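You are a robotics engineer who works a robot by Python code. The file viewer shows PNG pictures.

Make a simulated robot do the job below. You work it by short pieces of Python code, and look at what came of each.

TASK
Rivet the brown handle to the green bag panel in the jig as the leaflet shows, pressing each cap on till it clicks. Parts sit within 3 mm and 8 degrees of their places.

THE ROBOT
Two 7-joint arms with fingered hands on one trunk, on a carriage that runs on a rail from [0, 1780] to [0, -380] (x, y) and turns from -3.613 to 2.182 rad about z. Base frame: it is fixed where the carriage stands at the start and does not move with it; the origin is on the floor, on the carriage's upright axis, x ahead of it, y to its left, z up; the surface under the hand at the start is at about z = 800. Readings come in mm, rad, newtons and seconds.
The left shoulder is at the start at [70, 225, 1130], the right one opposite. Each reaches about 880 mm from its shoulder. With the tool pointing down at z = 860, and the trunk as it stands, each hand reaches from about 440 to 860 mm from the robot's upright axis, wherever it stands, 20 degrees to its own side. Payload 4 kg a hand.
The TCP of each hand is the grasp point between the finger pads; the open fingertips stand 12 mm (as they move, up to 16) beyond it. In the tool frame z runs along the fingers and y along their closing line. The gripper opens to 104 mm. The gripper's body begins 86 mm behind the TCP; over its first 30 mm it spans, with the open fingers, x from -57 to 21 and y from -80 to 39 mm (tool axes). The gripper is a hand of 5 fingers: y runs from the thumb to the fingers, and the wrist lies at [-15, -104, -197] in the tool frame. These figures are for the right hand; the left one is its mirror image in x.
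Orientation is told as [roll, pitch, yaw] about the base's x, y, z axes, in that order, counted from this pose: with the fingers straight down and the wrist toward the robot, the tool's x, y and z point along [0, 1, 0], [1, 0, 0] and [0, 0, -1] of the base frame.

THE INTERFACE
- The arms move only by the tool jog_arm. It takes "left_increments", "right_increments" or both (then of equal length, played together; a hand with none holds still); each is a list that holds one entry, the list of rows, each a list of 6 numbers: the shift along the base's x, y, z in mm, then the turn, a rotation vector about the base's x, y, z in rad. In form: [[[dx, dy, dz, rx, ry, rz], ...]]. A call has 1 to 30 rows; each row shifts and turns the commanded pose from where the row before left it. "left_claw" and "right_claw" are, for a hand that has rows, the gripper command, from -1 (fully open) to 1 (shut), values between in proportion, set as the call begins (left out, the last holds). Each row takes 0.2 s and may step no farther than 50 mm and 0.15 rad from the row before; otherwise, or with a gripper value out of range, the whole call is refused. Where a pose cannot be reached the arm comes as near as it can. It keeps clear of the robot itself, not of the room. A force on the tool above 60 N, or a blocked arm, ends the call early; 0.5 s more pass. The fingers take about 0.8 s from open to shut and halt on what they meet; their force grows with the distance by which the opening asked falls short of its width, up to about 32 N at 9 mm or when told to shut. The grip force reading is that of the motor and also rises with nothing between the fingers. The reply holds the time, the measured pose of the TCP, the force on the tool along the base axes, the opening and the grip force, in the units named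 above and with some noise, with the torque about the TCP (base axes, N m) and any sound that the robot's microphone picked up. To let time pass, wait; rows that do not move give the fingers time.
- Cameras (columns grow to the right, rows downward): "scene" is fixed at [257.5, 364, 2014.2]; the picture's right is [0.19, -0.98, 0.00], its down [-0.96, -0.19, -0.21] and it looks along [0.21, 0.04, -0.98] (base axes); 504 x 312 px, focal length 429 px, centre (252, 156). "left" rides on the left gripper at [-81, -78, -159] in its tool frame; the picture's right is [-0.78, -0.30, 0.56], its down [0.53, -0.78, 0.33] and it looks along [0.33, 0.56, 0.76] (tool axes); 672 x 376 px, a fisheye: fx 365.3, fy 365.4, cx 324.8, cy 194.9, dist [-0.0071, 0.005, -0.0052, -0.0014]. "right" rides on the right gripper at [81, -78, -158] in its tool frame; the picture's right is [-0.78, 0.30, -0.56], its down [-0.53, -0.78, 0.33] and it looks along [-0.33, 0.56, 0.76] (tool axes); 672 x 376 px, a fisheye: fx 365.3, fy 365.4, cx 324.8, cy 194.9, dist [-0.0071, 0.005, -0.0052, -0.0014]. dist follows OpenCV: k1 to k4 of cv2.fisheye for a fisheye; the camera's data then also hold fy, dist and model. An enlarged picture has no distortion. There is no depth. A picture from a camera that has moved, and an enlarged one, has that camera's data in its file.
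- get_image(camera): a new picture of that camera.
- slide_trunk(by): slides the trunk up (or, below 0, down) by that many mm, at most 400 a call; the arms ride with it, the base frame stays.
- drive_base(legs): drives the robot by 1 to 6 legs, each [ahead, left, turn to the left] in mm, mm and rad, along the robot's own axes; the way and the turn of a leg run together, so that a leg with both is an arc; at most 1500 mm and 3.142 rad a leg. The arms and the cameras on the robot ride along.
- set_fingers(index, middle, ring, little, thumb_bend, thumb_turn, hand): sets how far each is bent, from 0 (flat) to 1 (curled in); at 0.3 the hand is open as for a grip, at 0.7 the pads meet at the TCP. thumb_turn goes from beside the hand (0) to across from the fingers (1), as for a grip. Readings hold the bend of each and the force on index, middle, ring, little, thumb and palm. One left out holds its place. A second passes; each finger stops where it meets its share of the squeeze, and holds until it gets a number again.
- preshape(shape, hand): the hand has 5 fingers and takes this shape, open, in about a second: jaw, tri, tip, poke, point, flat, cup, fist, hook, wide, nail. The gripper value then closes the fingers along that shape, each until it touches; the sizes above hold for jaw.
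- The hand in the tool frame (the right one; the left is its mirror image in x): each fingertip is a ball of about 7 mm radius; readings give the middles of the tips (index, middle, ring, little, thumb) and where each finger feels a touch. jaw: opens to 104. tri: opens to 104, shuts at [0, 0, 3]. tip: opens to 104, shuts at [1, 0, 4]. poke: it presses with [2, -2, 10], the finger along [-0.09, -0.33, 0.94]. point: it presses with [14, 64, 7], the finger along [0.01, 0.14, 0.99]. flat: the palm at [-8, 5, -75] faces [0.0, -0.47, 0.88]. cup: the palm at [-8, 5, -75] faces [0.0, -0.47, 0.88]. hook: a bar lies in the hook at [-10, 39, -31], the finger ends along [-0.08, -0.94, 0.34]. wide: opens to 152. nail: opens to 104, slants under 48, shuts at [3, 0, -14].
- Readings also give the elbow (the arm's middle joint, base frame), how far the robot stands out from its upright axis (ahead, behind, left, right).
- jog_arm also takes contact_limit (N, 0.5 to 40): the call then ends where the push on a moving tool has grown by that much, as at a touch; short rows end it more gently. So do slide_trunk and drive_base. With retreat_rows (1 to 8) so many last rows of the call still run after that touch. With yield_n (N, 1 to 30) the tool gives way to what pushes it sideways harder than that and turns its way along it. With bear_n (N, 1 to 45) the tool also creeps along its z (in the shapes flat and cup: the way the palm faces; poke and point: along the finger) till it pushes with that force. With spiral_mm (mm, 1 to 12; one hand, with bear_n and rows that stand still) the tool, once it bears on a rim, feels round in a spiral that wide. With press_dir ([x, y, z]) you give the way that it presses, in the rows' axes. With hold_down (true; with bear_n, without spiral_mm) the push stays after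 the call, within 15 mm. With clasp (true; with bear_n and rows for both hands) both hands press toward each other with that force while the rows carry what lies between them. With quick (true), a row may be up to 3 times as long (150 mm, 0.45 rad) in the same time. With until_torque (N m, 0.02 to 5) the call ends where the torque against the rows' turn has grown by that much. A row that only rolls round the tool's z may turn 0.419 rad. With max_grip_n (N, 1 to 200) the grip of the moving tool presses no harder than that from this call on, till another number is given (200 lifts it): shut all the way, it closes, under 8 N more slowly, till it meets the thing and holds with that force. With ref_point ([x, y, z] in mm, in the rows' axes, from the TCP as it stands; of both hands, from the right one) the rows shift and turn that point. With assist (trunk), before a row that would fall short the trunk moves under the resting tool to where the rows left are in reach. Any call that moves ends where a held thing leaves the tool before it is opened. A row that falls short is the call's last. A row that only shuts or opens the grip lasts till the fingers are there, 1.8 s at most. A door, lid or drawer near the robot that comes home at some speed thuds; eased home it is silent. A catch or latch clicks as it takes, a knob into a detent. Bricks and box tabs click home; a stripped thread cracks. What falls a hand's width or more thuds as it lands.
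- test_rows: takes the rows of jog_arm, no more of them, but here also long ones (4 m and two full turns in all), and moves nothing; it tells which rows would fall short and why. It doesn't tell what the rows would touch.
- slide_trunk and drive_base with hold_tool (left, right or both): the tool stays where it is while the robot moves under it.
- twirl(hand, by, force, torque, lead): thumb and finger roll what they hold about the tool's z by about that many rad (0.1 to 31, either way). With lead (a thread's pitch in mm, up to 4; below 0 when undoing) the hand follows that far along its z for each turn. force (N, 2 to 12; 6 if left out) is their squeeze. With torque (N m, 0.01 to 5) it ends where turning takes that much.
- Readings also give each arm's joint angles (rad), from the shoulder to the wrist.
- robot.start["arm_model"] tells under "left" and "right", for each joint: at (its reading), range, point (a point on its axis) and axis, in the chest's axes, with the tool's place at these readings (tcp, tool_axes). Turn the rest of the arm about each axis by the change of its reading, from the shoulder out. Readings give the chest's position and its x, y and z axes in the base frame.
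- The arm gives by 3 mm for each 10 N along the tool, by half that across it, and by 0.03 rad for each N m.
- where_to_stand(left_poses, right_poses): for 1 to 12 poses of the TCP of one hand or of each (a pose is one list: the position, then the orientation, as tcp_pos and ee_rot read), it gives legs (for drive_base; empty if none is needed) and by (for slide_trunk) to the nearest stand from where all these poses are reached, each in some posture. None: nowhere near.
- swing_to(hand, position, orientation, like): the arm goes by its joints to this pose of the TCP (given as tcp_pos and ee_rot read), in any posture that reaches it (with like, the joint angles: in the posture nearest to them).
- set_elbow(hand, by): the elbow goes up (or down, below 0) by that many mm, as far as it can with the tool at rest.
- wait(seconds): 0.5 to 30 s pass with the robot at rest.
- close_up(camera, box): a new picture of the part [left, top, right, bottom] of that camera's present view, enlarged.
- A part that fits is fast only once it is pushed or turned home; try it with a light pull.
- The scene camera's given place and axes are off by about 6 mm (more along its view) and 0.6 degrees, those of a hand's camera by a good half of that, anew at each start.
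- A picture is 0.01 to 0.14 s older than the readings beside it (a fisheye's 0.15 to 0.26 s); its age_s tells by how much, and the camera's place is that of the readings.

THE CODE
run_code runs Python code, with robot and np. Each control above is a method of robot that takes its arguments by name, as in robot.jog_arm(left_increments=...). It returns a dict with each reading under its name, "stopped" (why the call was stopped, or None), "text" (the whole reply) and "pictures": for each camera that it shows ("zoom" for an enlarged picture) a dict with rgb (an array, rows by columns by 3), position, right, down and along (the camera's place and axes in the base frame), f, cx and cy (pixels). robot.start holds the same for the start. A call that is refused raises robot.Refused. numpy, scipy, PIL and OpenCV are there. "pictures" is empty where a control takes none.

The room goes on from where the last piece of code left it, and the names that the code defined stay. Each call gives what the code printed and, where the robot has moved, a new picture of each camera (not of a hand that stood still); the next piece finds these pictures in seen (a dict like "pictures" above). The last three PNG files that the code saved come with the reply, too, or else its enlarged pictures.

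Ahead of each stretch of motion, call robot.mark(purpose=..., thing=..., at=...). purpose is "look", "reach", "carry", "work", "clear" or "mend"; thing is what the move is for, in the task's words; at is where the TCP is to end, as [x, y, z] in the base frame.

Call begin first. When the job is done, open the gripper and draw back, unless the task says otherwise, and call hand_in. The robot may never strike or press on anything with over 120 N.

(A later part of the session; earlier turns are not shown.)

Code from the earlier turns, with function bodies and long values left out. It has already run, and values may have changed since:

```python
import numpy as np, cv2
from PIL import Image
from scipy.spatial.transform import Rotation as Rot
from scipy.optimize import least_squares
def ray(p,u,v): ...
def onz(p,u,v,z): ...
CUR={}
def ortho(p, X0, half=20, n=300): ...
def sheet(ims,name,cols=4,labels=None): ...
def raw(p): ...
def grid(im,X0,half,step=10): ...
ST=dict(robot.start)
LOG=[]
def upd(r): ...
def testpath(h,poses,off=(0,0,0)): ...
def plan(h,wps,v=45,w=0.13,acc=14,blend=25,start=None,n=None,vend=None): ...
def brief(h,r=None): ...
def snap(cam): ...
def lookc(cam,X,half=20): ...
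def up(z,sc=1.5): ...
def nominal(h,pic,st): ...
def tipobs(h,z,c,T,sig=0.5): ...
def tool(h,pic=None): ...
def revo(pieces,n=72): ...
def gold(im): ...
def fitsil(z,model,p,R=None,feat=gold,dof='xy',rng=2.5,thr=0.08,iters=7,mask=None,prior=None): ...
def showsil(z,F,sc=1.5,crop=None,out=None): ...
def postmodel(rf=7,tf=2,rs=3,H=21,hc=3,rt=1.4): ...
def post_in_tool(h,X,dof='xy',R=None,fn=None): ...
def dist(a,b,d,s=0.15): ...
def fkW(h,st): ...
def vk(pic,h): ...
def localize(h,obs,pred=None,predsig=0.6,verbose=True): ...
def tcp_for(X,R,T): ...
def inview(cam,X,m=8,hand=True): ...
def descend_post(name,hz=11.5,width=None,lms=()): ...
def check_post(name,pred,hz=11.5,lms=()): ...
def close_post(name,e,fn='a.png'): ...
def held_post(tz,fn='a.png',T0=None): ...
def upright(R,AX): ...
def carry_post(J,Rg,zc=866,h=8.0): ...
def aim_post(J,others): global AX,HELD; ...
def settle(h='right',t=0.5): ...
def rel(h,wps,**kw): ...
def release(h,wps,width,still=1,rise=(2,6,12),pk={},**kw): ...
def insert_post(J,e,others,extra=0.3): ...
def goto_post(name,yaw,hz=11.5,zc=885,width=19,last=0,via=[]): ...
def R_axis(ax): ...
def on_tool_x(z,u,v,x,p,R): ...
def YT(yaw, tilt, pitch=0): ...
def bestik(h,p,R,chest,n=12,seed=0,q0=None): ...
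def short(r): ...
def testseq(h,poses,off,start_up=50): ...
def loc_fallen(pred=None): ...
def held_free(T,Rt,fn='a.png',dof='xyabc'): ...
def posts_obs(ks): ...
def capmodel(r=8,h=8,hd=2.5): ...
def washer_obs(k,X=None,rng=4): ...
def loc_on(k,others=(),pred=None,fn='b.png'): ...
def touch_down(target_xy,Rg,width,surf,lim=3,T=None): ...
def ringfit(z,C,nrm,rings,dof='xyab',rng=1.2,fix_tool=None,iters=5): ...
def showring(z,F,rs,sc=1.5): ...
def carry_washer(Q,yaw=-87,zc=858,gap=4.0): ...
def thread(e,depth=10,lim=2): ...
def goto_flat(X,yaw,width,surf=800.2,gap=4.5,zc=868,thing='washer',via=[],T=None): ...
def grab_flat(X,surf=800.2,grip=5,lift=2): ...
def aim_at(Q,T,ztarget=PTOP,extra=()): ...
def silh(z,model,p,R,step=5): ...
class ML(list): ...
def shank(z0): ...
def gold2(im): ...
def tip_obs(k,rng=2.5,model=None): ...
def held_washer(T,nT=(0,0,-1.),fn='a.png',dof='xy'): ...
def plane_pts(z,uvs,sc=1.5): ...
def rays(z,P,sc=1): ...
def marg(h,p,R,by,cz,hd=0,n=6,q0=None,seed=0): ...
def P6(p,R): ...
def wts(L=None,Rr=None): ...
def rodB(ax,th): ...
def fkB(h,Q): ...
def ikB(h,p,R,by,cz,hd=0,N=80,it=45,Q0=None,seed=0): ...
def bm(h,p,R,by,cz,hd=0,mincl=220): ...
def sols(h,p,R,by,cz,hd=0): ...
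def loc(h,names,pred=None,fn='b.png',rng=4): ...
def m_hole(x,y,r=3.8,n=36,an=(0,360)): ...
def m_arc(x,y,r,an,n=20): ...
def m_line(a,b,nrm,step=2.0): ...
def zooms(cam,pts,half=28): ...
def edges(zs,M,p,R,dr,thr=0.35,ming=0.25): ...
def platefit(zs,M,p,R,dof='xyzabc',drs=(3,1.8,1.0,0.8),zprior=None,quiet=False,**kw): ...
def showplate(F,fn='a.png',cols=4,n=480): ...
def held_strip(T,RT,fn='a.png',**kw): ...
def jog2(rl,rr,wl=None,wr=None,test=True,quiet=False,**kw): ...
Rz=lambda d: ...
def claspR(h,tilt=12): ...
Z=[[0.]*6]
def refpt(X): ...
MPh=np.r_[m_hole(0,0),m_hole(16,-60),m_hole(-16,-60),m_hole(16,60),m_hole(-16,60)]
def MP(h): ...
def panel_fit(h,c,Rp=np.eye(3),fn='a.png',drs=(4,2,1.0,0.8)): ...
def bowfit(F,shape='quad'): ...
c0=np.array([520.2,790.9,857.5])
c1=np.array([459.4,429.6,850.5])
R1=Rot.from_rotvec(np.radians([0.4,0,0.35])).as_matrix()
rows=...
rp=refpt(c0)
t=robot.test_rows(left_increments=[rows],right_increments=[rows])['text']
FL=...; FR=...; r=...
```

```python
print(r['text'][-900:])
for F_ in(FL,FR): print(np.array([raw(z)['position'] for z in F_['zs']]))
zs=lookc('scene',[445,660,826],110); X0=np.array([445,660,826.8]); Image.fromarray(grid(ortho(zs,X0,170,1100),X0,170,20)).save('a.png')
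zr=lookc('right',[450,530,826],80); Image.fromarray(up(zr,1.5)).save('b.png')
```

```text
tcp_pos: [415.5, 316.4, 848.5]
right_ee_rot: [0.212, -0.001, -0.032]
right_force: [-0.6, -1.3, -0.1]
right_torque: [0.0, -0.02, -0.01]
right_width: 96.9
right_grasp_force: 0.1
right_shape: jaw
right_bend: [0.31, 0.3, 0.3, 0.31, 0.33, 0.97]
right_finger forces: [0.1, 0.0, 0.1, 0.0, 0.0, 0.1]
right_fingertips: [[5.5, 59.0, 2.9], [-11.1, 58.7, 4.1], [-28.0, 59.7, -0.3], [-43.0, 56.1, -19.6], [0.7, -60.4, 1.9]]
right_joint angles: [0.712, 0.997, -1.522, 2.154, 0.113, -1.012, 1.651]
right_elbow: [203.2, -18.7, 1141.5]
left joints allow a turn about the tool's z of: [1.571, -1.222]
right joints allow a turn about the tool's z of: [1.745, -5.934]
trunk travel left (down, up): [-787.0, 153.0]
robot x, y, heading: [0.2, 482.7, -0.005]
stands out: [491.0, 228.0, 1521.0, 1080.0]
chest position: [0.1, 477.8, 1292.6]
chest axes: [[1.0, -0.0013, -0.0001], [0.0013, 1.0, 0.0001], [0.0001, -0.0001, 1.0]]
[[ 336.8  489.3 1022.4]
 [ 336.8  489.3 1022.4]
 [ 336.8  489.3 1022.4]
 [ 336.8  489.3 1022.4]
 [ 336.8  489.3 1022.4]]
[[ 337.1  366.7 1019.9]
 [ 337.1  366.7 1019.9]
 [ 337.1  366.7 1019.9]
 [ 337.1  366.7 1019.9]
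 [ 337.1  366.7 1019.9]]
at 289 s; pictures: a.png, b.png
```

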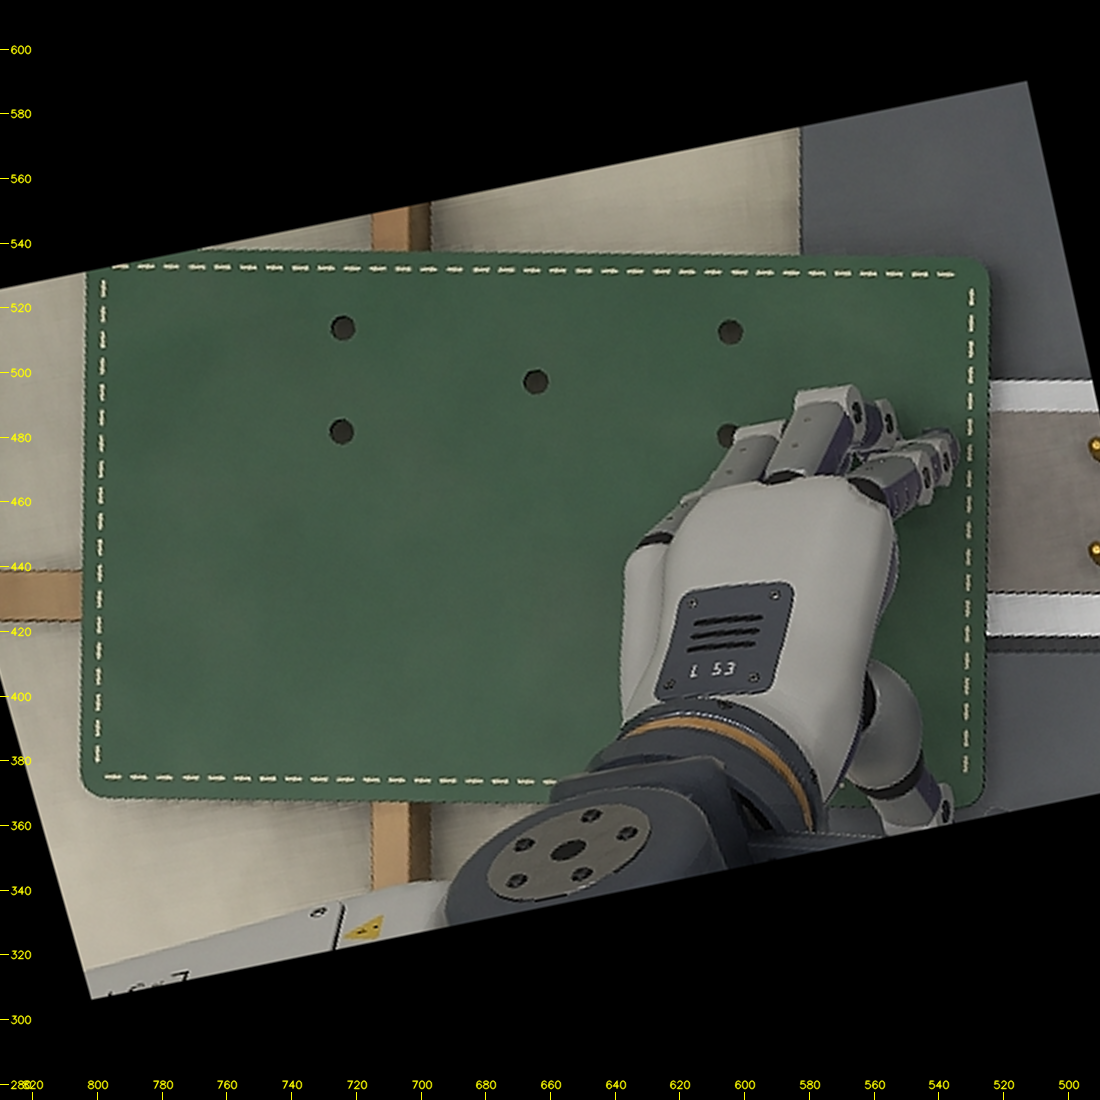

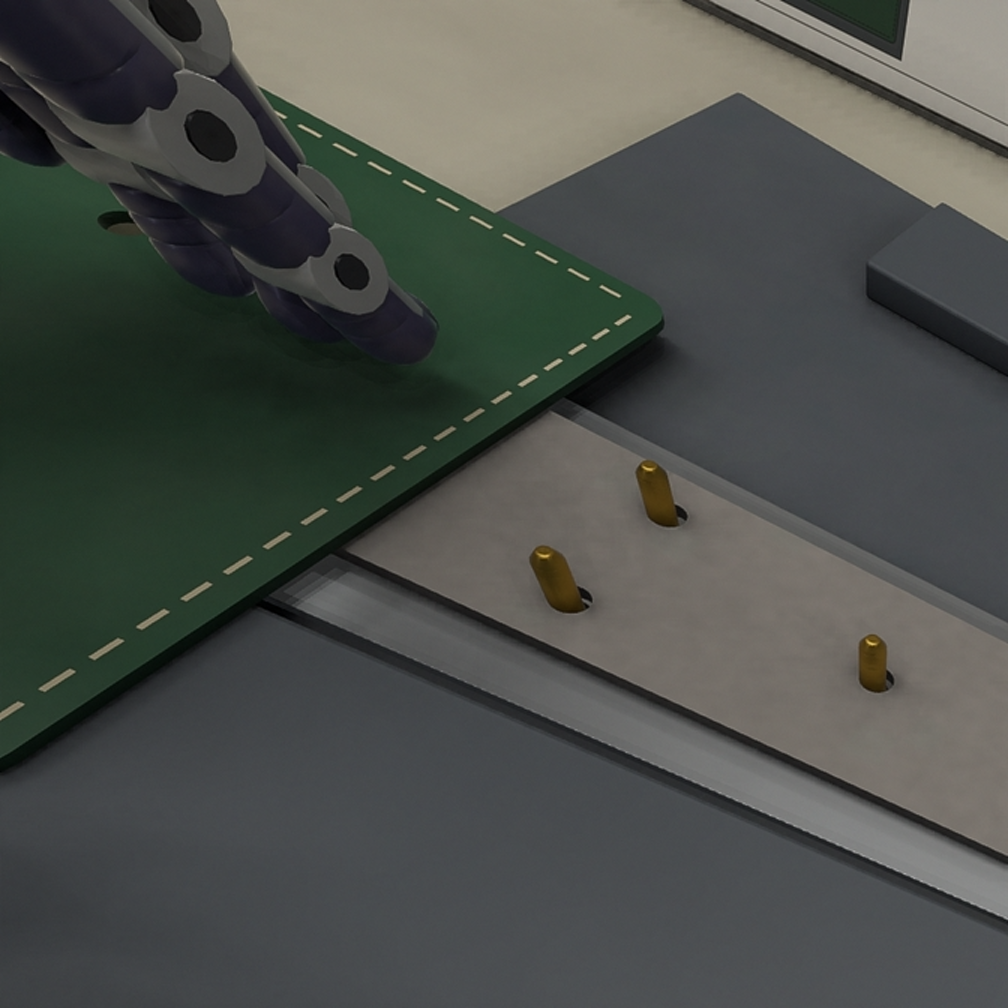

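```python
ch=np.array(ST['chest position'])
for T_ in(30,):
    RL=YT(2,-T_);RR=YT(-2,T_)
    t=testpath('left',[([430,600,870],RL),([455,799,845],RL),([455,812,812],RL),([455,808,846],RL),([417,808,846],RL),([417,808,830],YT(2,-T_,3.5))]); print(short(t))
    t=testpath('right',[([430,330,880],RR),([471,505,870],RR),([471,520,831],RR),([471,520,846],RR),([433,520,846],RR),([433,520,830],YT(-2,T_,3.5))]); print(short(t))
    for nm,h,p_,R_ in(('R pick','right',[471,520,831],RR),('R place','right',[433,520,830],RR),('L pick','left',[455,808,812],RL),('L place','left',[417,808,830],RL)):
        Q,mg,cl,P=ikB(h,p_,R_,ch[1],ch[2],Q0=[ST[h+'_joint angles']],it=30); print(nm,Q.round(2),mg.round(2))
print(ST['left_joint angles'],ST['right_joint angles'])
# earlier readings of the tip shape
seen_=set()
for l in LOG:
    if l.get('right_shape')=='tip' and round(l['right_width']/8) not in seen_: seen_.add(round(l['right_width']/8)); print(l['right_width'],l['right_fingertips'])
```

```text
every row is in reach
every row is in reach
R pick [[ 0.63  0.48 -1.4   1.78  0.06 -0.91  1.75]] [0.74]
R place [[ 0.57  0.5  -1.41  1.87 -0.02 -0.97  1.78]] [0.64]
L pick [[ 0.67  1.27 -1.51  1.67  0.5  -0.01  1.42]] [0.84]
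L place [[ 0.37  1.37 -1.22  1.81  0.24 -0.05  1.62]] [0.7]
[0.49, 0.649, -1.276, 2.1, 0.042, -1.309, 1.501] [0.71, 0.993, -1.522, 2.152, 0.11, -1.014, 1.653]
102.8 [[0.8, 58.4, 2.9], [-9.2, -3.8, -41.3], [-25.5, -6.0, -51.2], [-37.8, -7.8, -55.5], [0.3, -58.4, 2.2]]
45.0 [[-0.5, 28.5, 3.7], [-9.4, -4.3, -47.7], [-24.7, -6.8, -55.4], [-36.2, -8.0, -61.0], [-0.4, -29.6, 3.1]]
24.0 [[-0.5, 18.0, 4.2], [-9.4, -4.3, -47.7], [-24.7, -6.8, -55.4], [-35.4, -8.1, -61.7], [-0.3, -19.8, 3.3]]
14.5 [[-0.2, 13.6, 3.4], [-9.4, -4.3, -47.7], [-24.7, -6.8, -55.4], [-35.4, -8.1, -61.7], [-0.3, -15.5, 3.4]]
1.6 [[0.3, 8.3, 4.1], [-9.1, -2.4, -56.0], [-23.9, -7.1, -62.9], [-35.6, -7.1, -69.1], [0.1, -8.4, 3.1]]
7.2 [[0.8, 7.7, 2.4], [-8.2, -3.1, -58.6], [-25.3, -6.4, -65.4], [-36.6, -5.8, -69.3], [0.1, -8.8, 2.6]]
at 291 s; pictures: scene
```

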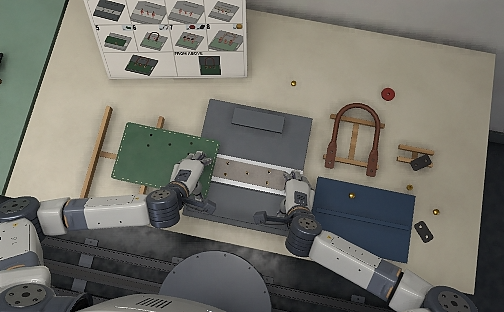

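```python
robot.mark(purpose='mend',thing='green panel',at=[455,799,840])
upd(robot.preshape(shape='tip',hand='left')); upd(robot.preshape(shape='tip',hand='right'))
RL=YT(0.3,-30);RR=YT(-0.3,30)
rl=plan('left',[([456,800-160,852],RL)],v=30,acc=9,n=7); rr=plan('right',[([425,322,868],YT(-1,17)),([472,503-160,870],RR)],v=20,acc=7,n=7)
r=jog2(rl,rr,wl=86,wr=86,max_grip_n=200)
r=upd(robot.drive_base(legs=[[0,160,0]])); print(r['text'].split('\n')[-8:]); brief('left');brief('right')
settle('left'); snap('right'); print(ST['left_joint angles'],ST['right_joint angles'],ST['left_fingertips'],ST['right_fingertips'])
```

```text
left t 295.6 p [454.4, 640.6, 852.2] rpy [-0.528, -0.004, 0.005] F [-0.5, 0.3, -0.1] w 85.5 g 0.1 ff [0.0, 0.0, 0.0, 0.0, 0.0, 0.1] idx [ 0.3 50.1  3.7] th [  0.6 -51.    2.8] stop None
right t 295.6 p [472.8, 342.9, 869.6] rpy [0.526, -0.002, -0.014] F [-0.9, -0.5, 0.6] w 88.4 g 0.1 ff [0.1, 0.0, 0.0, 0.0, 0.1, 0.0] idx [-0.3 50.5  4.4] th [ -0.4 -51.6   2.1] stop None
   > left joints allow a turn about the tool's z of: [5.76, -2.269]
   > right joints allow a turn about the tool's z of: [2.269, -5.76]
['right_fingertips: [[-0.3, 50.5, 4.4], [-8.0, -4.0, -46.4], [-25.2, -6.8, -55.4], [-35.6, -7.9, -61.6], [-0.4, -51.6, 2.1]]', 'right_joint angles: [0.74, 1.004, -1.435, 1.984, 0.271, -0.595, 1.676]', 'right_elbow: [206.2, 132.6, 1146.4]', 'trunk travel left (down, up): [-788.0, 152.0]', 'robot x, y, heading: [4.5, 637.9, -0.001]', 'stands out: [531.0, 228.0, 1363.0, 1238.0]', 'chest position: [1.7, 636.1, 1292.6]', 'chest axes: [[1.0, -0.0035, 0.0], [0.0035, 1.0, 0.0011], [0.0, -0.0011, 1.0]]']
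left t 297.7 p [453.6, 796.4, 852.5] rpy [-0.525, -0.006, 0.002] F [0.0, -1.0, -0.5] w 85.5 g 0.0 ff [0.0, 0.0, 0.0, 0.1, 0.1, 0.0] idx [ 0.3 50.1  3.7] th [  0.6 -51.    2.8] stop None
right t 297.7 p [472.8, 498.6, 870.8] rpy [0.528, -0.002, -0.014] F [0.2, -1.1, 0.0] w 88.4 g 0.0 ff [0.0, 0.0, 0.0, 0.0, 0.0, 0.0] idx [-0.3 50.5  4.4] th [ -0.4 -51.6   2.1] stop None
[0.471, 1.037, -1.183, 1.979, 0.305, -0.538, 1.501] [0.74, 1.004, -1.435, 1.984, 0.271, -0.595, 1.676] [[0.3, 50.1, 3.7], [8.6, -4.8, -47.3], [24.6, -6.2, -54.8], [37.7, -8.8, -60.6], [0.6, -51.0, 2.8]] [[-0.3, 50.5, 4.4], [-8.0, -4.0, -46.4], [-25.2, -6.8, -55.4], [-35.6, -7.9, -61.6], [-0.4, -51.6, 2.1]]
at 298 s; pictures: scene, right, left
```

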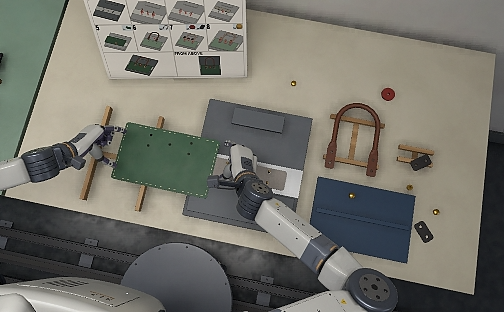

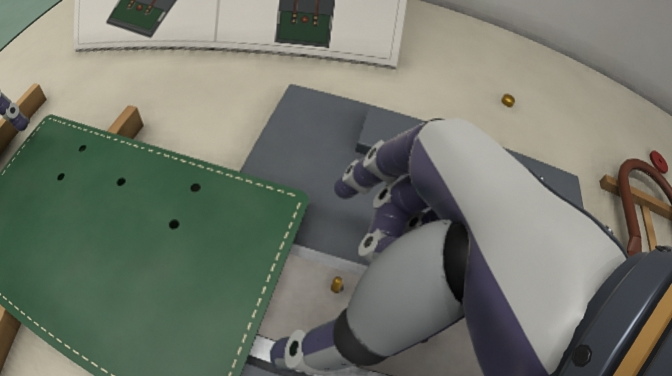

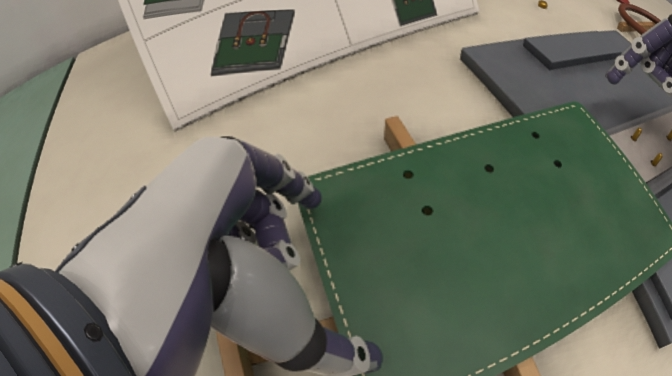

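```python
cP=np.array([497,664.5,827.0]); RP=Rz(-0.7)
def MP(h):
    s_=1 if h=='left' else -1
    return np.r_[MPh,m_line((39.9,-125*s_),(39.9,120*s_),(1,0),3),m_line((-15,140*s_),(-65,140*s_),(0,s_),3),m_line((25,-140*s_),(-110,-140*s_),(0,-s_),3),m_line((-130,-110*s_),(-130,30*s_),(-1,0),3)]
def panel_fit(h,c,Rp=np.eye(3),fn='a.png',drs=(4,2,1.0,0.8)):
    s_=1 if h=='left' else -1
    zs=zooms(h,[c+Rp@v for v in([8,60*s_,0],[15,-25*s_,0],[0,-110*s_,0],[20,105*s_,0],[-45,135*s_,0],[-115,-90*s_,0])],36)
    F=platefit(zs,MP(h),c,Rp,drs=drs,thr=0.5,ming=0.2); showplate(F,fn,6,320); return F
FL=panel_fit('left',cP,RP); FR=panel_fit('right',cP,RP,fn='b.png')
for F_ in(FL,FR): bowfit(F_,'quad')
p,R=tool('right'); z1=lookc('left',p+[0,-20,10],60); z2=lookc('scene',[440,830,815],45); z3=lookc('left',[431,830,810],40)
sheet([z1['rgb'],cv2.resize(z2['rgb'][:,96:408],(672,672)),z3['rgb']][:2],'c.png',2)
for h,F_ in(('left',FL),('right',FR)):
    p,R=tool(h); print(h,(p+np.array(ST[h+'_fingertips'])[[0,4]]@R.T-F_['p'])@F_['R'])
```

```text
fit [497.1  663.48 827.22] deg [-0.55  0.08 -0.77] inl 0.97 n 365 sd [0.02 0.02 0.03 0.01 0.02 0.01]
fit [496.8  663.25 827.05] deg [-0.56 -0.03 -0.83] inl 1.0 n 300 sd [0.03 0.04 0.06 0.02 0.03 0.01]
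quad [497.1  663.48 827.22] [-0.54  0.07 -0.77] ends minus middle 0.03 inl 0.97 cost 0.462
quad [496.78 663.22 827.08] [-0.58 -0.03 -0.84] ends minus middle 0.05 inl 1.0 cost 0.271
left [[  5.82 132.18  23.12]
 [-95.28 131.52  23.14]]
right [[  27.72 -162.62   37.13]
 [ -74.38 -163.88   38.95]]
at 298 s; pictures: a.png, b.png, c.png
```

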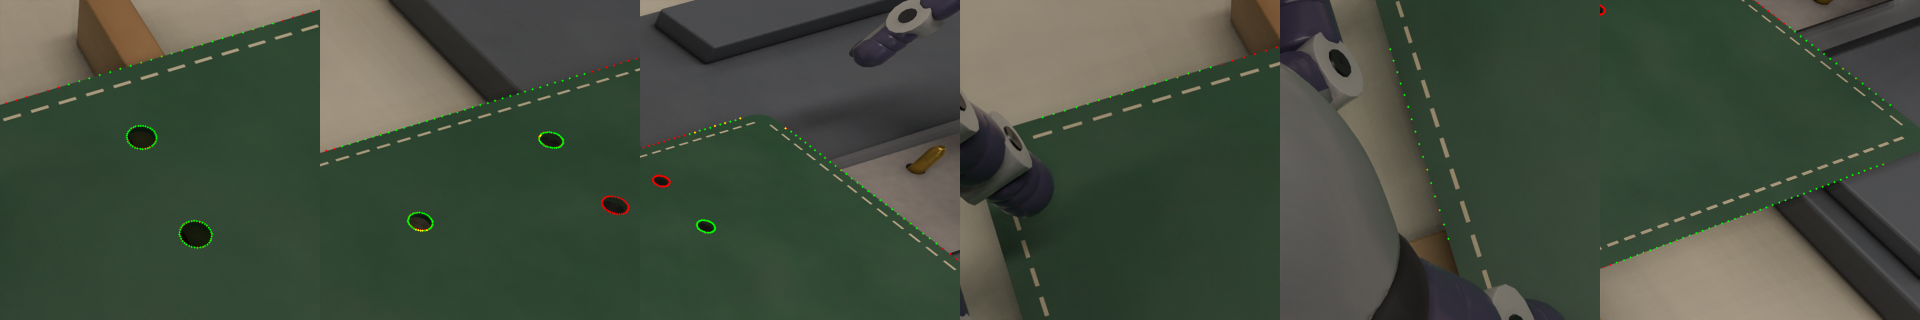

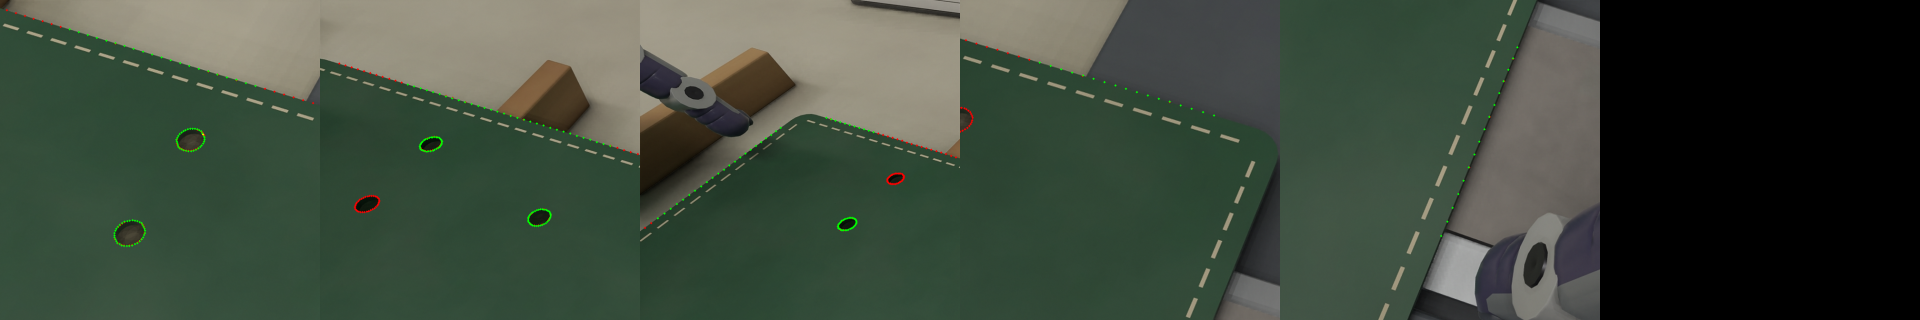

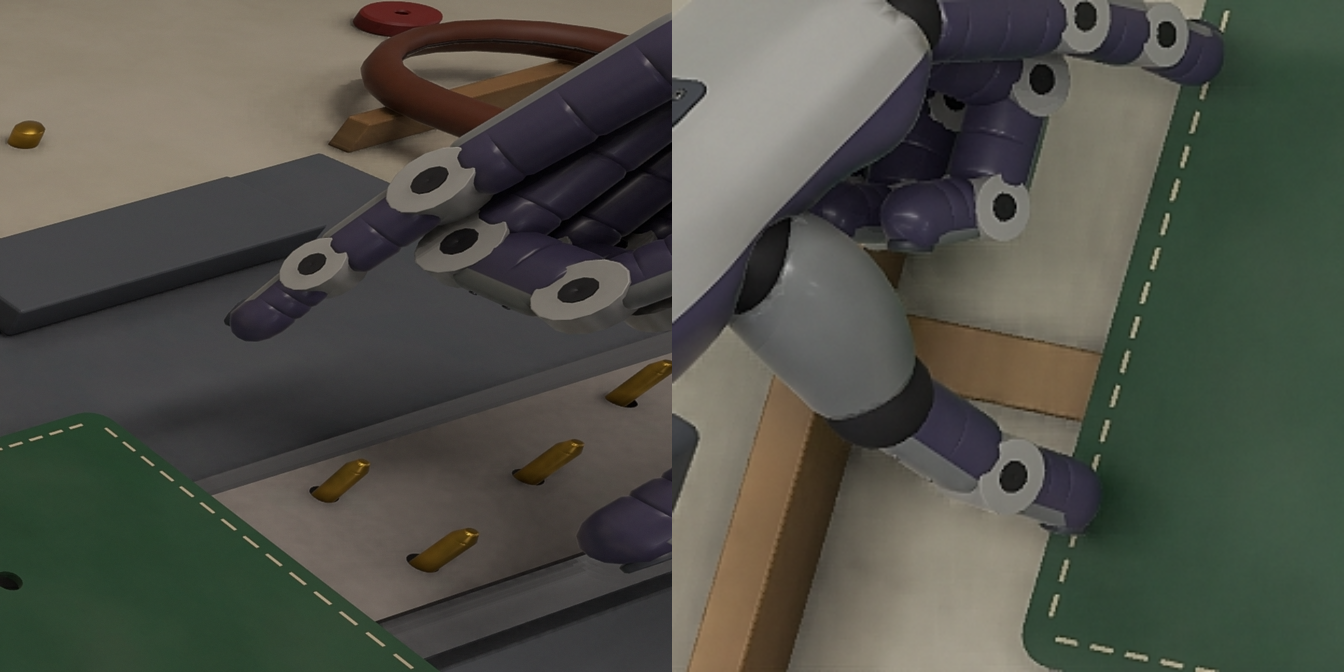

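```python
def on_tx(z,u,v,h,x):
    p,R=tool(h); o,d=ray(z,u,v); t=(x-(o-p)@R[:,0])/(d@R[:,0]); return (o+d*t-p)@R
for nm,u,v,x in(('idx DIP',312,264,8),('idx PIP',429,180,9.5),('mid PIP',458,241,-1),('mid DIP',578,290,-0.5),('idx tip',247,322,-0.3)):
    print(nm,on_tx(z1,u,v,'right',x))
for nm,u,v,x in(('idx DIP',1166,34,-8),('idx PIP',1085,20,-9.5),('mid PIP',1041,79,1),('mid DIP',1004,206,0.5),('th IP',1014,476,-9),('th tip',1070,497,0.6),('ring PIP',953,107,18)):
    print('L',nm,on_tx(z2,(u-672)*312/672+96,v*312/672,'left',x))
print(onz(z2,(1100-672)*312/672+96,352*312/672,804),onz(z2,(1085-672)*312/672+96,418*312/672,804),onz(z2,(720-672)*312/672+96,660*312/672,824))
```

```text
idx DIP [  8.    49.63 -10.67]
idx PIP [  9.5   46.03 -35.82]
mid PIP [ -1.    31.97 -28.89]
mid DIP [ -0.5    3.45 -29.85]
idx tip [-0.3  52.3   7.49]
L idx DIP [ -8.    49.49 -10.47]
L idx PIP [ -9.5   44.76 -33.22]
L mid PIP [  1.    31.63 -31.72]
L mid DIP [  0.5    2.92 -32.39]
L th IP [ -9.   -52.24 -18.62]
L th tip [  0.6  -51.2    4.99]
L ring PIP [ 18.    22.44 -38.27]
[442.38 813.67 804.  ] [427.02 812.92 804.  ] [355.87 869.59 824.  ]
at 298 s; pictures: none, as the robot has not moved
```

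```python
def tips(h):
    p,R=tool(h); return p+np.array(ST[h+'_fingertips'])[[0,4]]@R.T
pl,Rl=tool('left'); pr,Rr=tool('right'); tl=tips('left'); tr=tips('right'); print(tl,tr)
RL=Rz(-1.0)@Rl; RR=Rot.from_euler('y',-0.8,degrees=True).as_matrix()@Rr
topL=827.15-0.0096*135
dl=np.array([0,663.4+135.5-tl[:,1].mean(),topL+7.3-7.0-tl[:,2].mean()])
dr=np.array([422.5+47.5-tr[:,0].mean(),523.4-11-tr[:,1].mean(),831.5-tr[:,2].mean()]); print(dl,dr)
rl=plan('left',[(pl+[0,dl[1],dl[2]+10],RL)],start=(pl,Rl),v=6,acc=3,n=3)+[[0,0,-2,0,0,0]]*5
rr=plan('right',[(pr+[dr[0],dr[1],dr[2]+14],RR),(pr+dr,RR)],start=(pr,Rr),v=9,acc=3,n=8,blend=8)
r=jog2(rl,rr,wr=78,contact_limit=4); settle('left'); snap('right')
RP=Rot.from_euler('x',-5.3,degrees=True).as_matrix()@Rz(-0.8); cP=np.array([497,663.6,827.1+52.6*0.083])
FL=panel_fit('left',cP,RP); FR=panel_fit('right',cP,RP,fn='b.png')
for h,F_ in(('left',FL),('right',FR)): print(h,tips(h),(tips(h)-F_['p'])@F_['R'])
```

```text
[[504.74 795.78 849.07]
 [403.64 796.5  849.22]] [[522.14 500.61 865.79]
 [420.03 500.85 867.57]]
[  0.     2.76 -22.99] [ -1.08  11.67 -35.18]
left t 300.6 p [455.6, 799.8, 828.8] rpy [-0.523, -0.004, -0.017] F [1.0, 1.2, 0.7] w 89.3 g 0.0 ff [0.1, 0.0, 0.1, 0.0, 0.5, 0.1] idx [ 0.3 50.1  3.7] th [  0.1 -50.8   4.8] stop None
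right t 300.6 p [470.6, 510.5, 834.2] rpy [0.529, -0.013, -0.012] F [-0.5, 0.1, -0.4] w 80.6 g 0.2 ff [0.0, 0.0, 0.0, 0.0, 0.0, 0.0] idx [ 0.2 46.2  4.4] th [  0.2 -47.5   2.3] stop None
   > left_touch: [-, -, -, -, [5.0, -58.1, 10.0]]
   > left joints allow a turn about the tool's z of: [5.585, -2.443]
   > right joints allow a turn about the tool's z of: [2.443, -5.76]
fit [497.02 662.42 831.9 ] deg [-5.58  0.35 -1.07] inl 0.43 n 340 sd [0.04 0.04 0.05 0.02 0.03 0.02]
fit [496.71 665.37 832.41] deg [-6.63 -0.14 -0.71] inl 0.98 n 298 sd [0.04 0.05 0.06 0.02 0.03 0.02]
left [[504.79 796.52 827.3 ]
 [404.   798.21 827.96]] [[  5.25 134.03   8.51]
 [-95.55 133.79   8.61]]
right [[516.06 514.   830.99]
 [422.34 514.12 831.81]] [[  21.2  -149.94  -18.92]
 [ -72.51 -151.09  -17.94]]
at 301 s; pictures: scene, right, left, a.png, b.png
```

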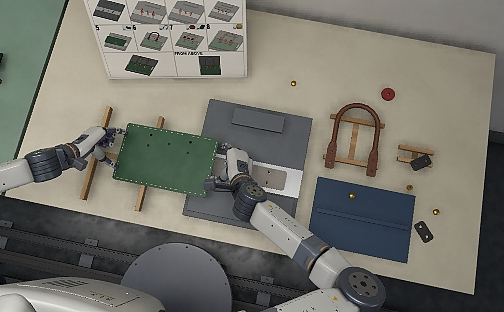

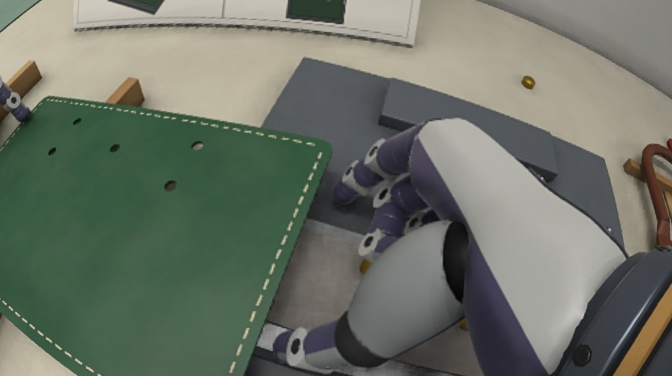

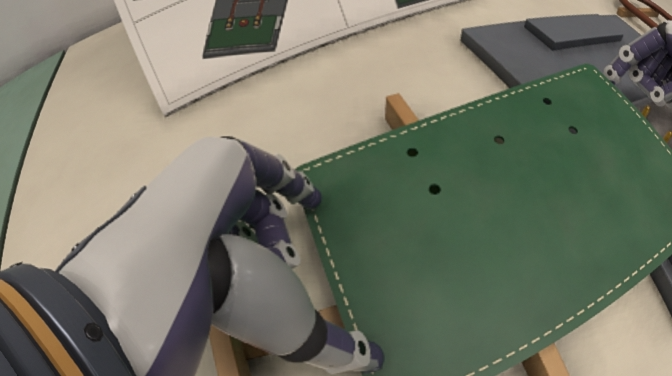

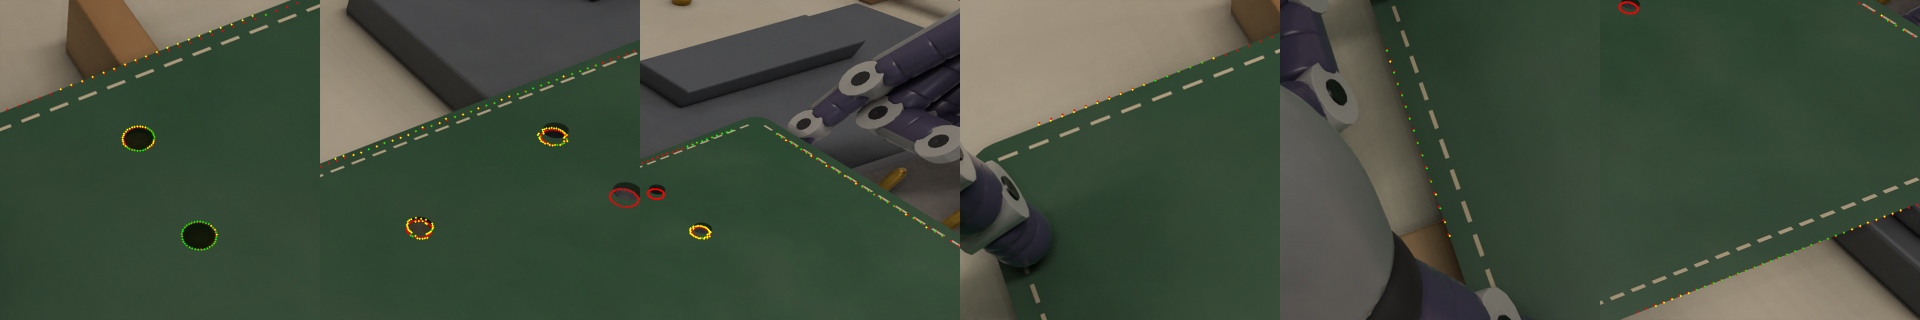

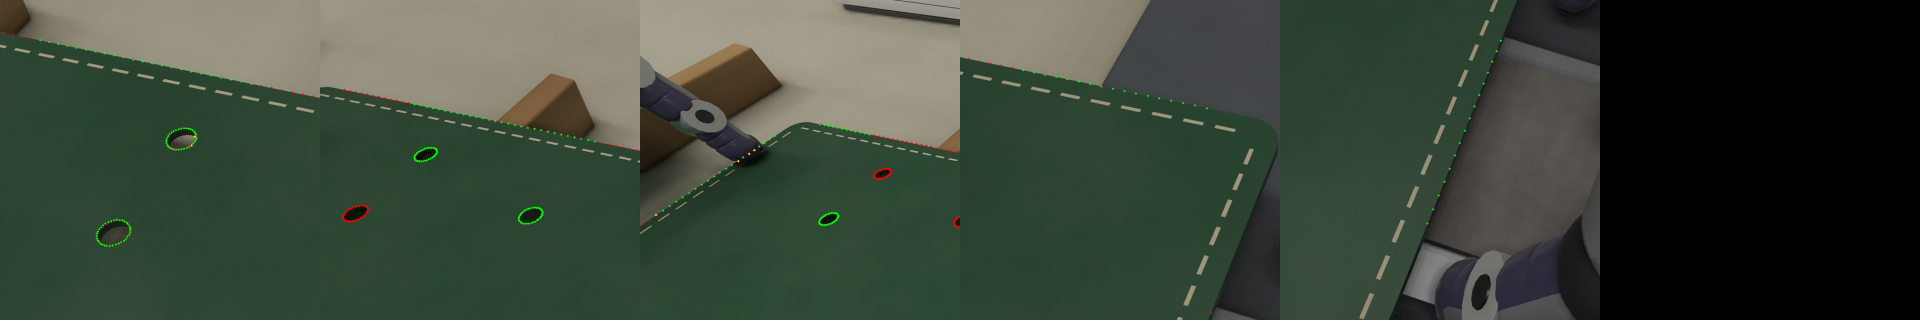

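```python
rr=[[0,2.5,0,0,0,0],[0,3.3,0,0,0,0],[0,2.2,0,0,0,0]]
rl=Z*3+[[0,0,2,0,0,0],[0,0,2.5,0,0,0],[0,2,2.5,0,0,0],[0,7,1,0,0,0],[0,6.5,-2,0,0,0],[0,2.5,-6,0,0,0],[0,0,-7,0,0,0],[0,0,-6,0,0,0],[0,0,-3.5,0,0,0]]
r=jog2(rl,rr,contact_limit=4); settle('left'); snap('right')
RP=Rot.from_euler('x',-4.6,degrees=True).as_matrix()@Rz(-0.75); cP=np.array([497,664.5,826.6+52*0.08])
FR=panel_fit('right',cP,RP,fn='b.png'); FL=panel_fit('left',FR['p'],FR['R'])
for h,F_ in(('left',FL),('right',FR)): print(h,tips(h),(tips(h)-F_['p'])@F_['R'])
```

```text
left t 304.7 p [455.1, 816.8, 816.4] rpy [-0.523, -0.005, -0.017] F [0.4, 0.6, 0.2] w 85.8 g 0.0 ff [0.0, 0.0, 0.5, 0.1, 0.0, 0.1] idx [ 0.3 50.1  3.7] th [ -0.3 -50.7   2.9] stop stopped in row 12 (left hand): the force on the tool changed by as much as was asked; the commanded pose now lies on the row's line, as far along as the tool got
right t 304.7 p [471.3, 518.4, 834.2] rpy [0.528, -0.01, -0.014] F [0.8, -0.3, -0.3] w 78.4 g 0.1 ff [0.1, 0.0, 0.0, 0.0, 0.0, 0.0] idx [ 0.4 44.1  3.4] th [  0.5 -47.9   2. ] stop stopped in row 12 (left hand): the force on the tool changed by as much as was asked; the commanded pose now lies on the row's line, as far along as the tool got
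   > left_touch: [-, -, [37.7, 23.9, -31.1], -, -]
   > left joints allow a turn about the tool's z of: [5.585, -2.618]
   > right joints allow a turn about the tool's z of: [2.443, -5.76]
   > stopped in row 12 (left hand): the force on the tool changed by as much as was asked; the commanded pose now lies on the row's line, as far along as the tool got
fit [497.41 666.85 826.86] deg [-0.74 -0.1  -0.6 ] inl 0.99 n 296 sd [0.03 0.04 0.05 0.02 0.03 0.02]
fit [498.17 667.22 827.07] deg [-0.63  0.   -0.6 ] inl 0.99 n 309 sd [0.04 0.04 0.04 0.01 0.02 0.02]
left [[505.68 814.   812.91]
 [404.9  815.7  813.4 ]] [[  5.98 146.99 -12.54]
 [-94.82 147.64 -12.05]]
right [[515.02 520.13 832.85]
 [423.01 520.62 833.1 ]] [[  19.14 -146.6     4.05]
 [ -72.87 -147.06    4.46]]
at 305 s; pictures: scene, right, left, b.png, a.png
```

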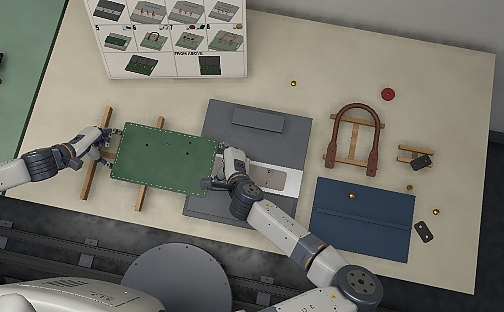

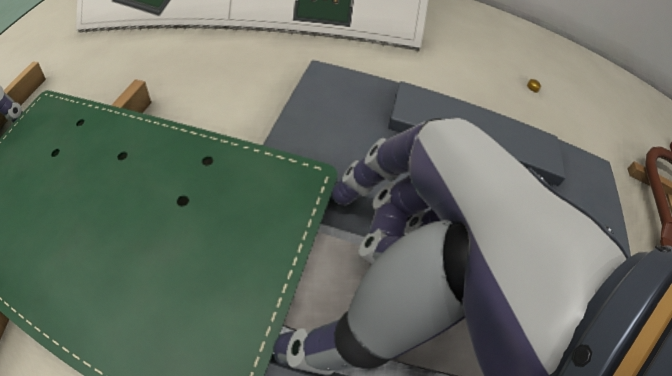

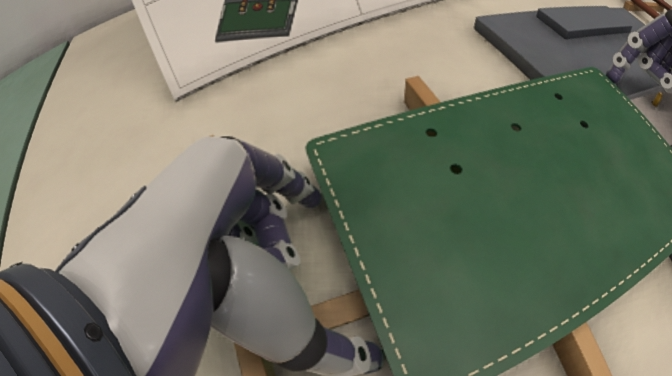

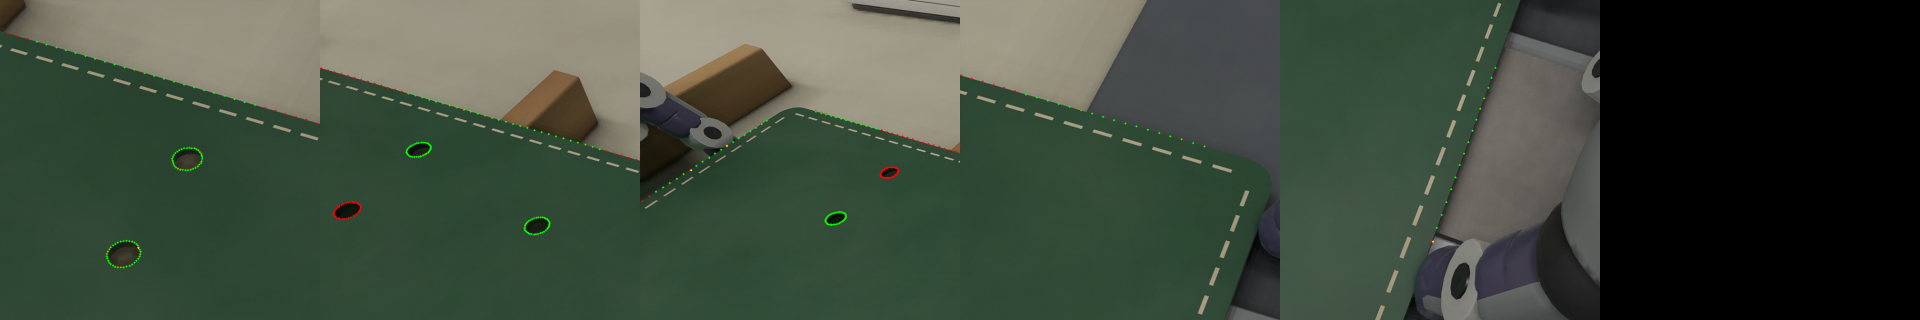

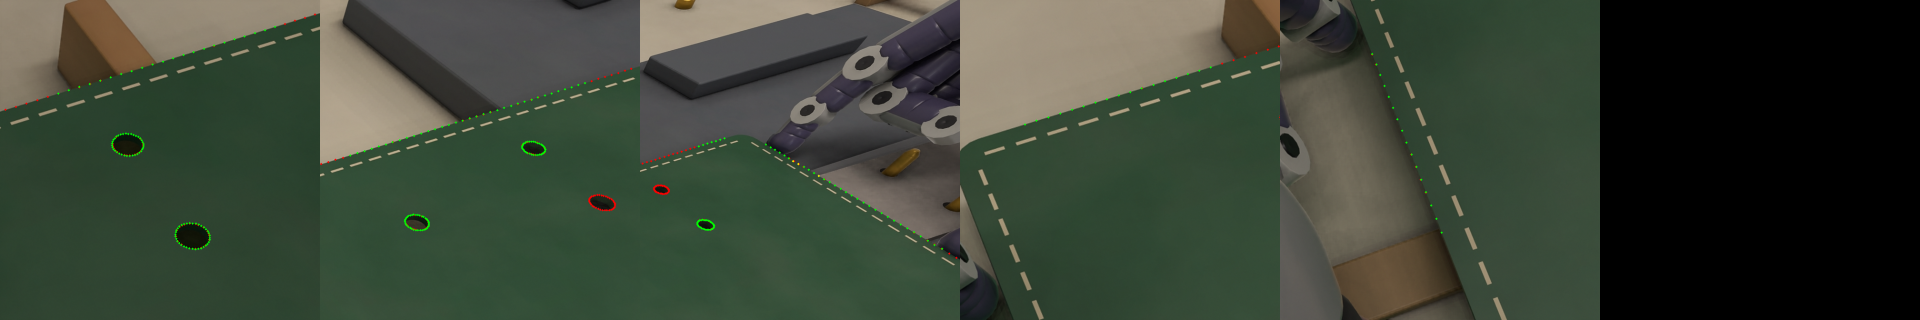

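```python
Rx=lambda d:Rot.from_euler('x',d,degrees=True).as_matrix()
pl,Rl=tool('left'); mid=tips('left').mean(0); Tm=(mid-pl)@Rl; RL=Rx(5)@Rl
def at_mid(y,z,R=None): R=RL if R is None else R; return (np.array([mid[0],y,z])-R@Tm,R)
ye=807.65
rl=plan('left',[at_mid(ye+8,817,Rx(2)@Rl),at_mid(ye+10.5,826),at_mid(ye+10,836),at_mid(ye+3,836)],start=(pl,Rl),v=6,acc=3,blend=3,n=8,w=0.05)+[[0,0,-2.3,0,0,0]]*5
rr=[[0,-2,0,0,0,0],[0,-2.3,-1,0,0,0],[0,0,-1.6,0,0,0]]
r=jog2(rl,rr,contact_limit=4); settle('left'); snap('right')
RP=Rx(-5.3)@Rz(-0.6); cP=np.array([497.5,667.5,826.6+49*0.093])
FR=panel_fit('right',cP,RP,fn='b.png',drs=(5,3,1.5,1,0.8)); FL=panel_fit('left',FR['p'],FR['R'],drs=(5,3,1.5,1,0.8))
def rel_edge(h,F_):
    s_=1 if h=='left' else -1; T=tips(h); L=(T-F_['p'])@F_['R']; E=F_['p']+np.c_[L[:,0],[140*s_]*2,[0,0]]@F_['R'].T
    print(h,'tips',T.round(1).tolist(),'edge top z',E[:,2].round(1),'d out',((T-E)[:,1]*s_).round(2),'centre above top',(T-E)[:,2].round(2))
rel_edge('left',FL); rel_edge('right',FR)
```

```text
left t 308.3 p [454.6, 812.2, 826.7] rpy [-0.44, -0.007, -0.019] F [0.1, -0.2, -0.6] w 84.3 g 0.1 ff [0.3, 0.1, 0.0, 0.0, 0.3, 0.0] idx [ 0.3 50.1  3.7] th [ -0.3 -50.7   2.9] stop None
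right t 308.3 p [472.8, 514.5, 832.8] rpy [0.528, -0.01, -0.014] F [-0.3, 0.0, 0.5] w 78.4 g 0.1 ff [0.0, 0.0, 0.1, 0.1, 0.1, 0.1] idx [ 0.4 44.1  3.4] th [  0.5 -47.9   2. ] stop None
   > left_touch: [-, -, -, -, [-0.8, -51.3, 9.7]]
   > left joints allow a turn about the tool's z of: [5.585, -2.443]
   > right joints allow a turn about the tool's z of: [2.443, -5.76]
fit [496.98 669.39 830.93] deg [-5.66 -0.08 -0.6 ] inl 0.99 n 297 sd [0.04 0.05 0.05 0.01 0.03 0.01]
fit [497.95 668.05 831.21] deg [-5.61  0.03 -0.64] inl 0.99 n 304 sd [0.03 0.03 0.04 0.02 0.02 0.02]
left tips [[504.5, 810.7, 824.0], [403.7, 812.5, 824.3]] edge top z [817.5 817.5] d out [3.4  4.06] centre above top [6.43 6.82]
right tips [[514.2, 517.5, 830.1], [422.2, 518.1, 830.4]] edge top z [844.8 844.6] d out [12.37 12.77] centre above top [-14.66 -14.19]
at 309 s; pictures: scene, right, left, b.png, a.png
```

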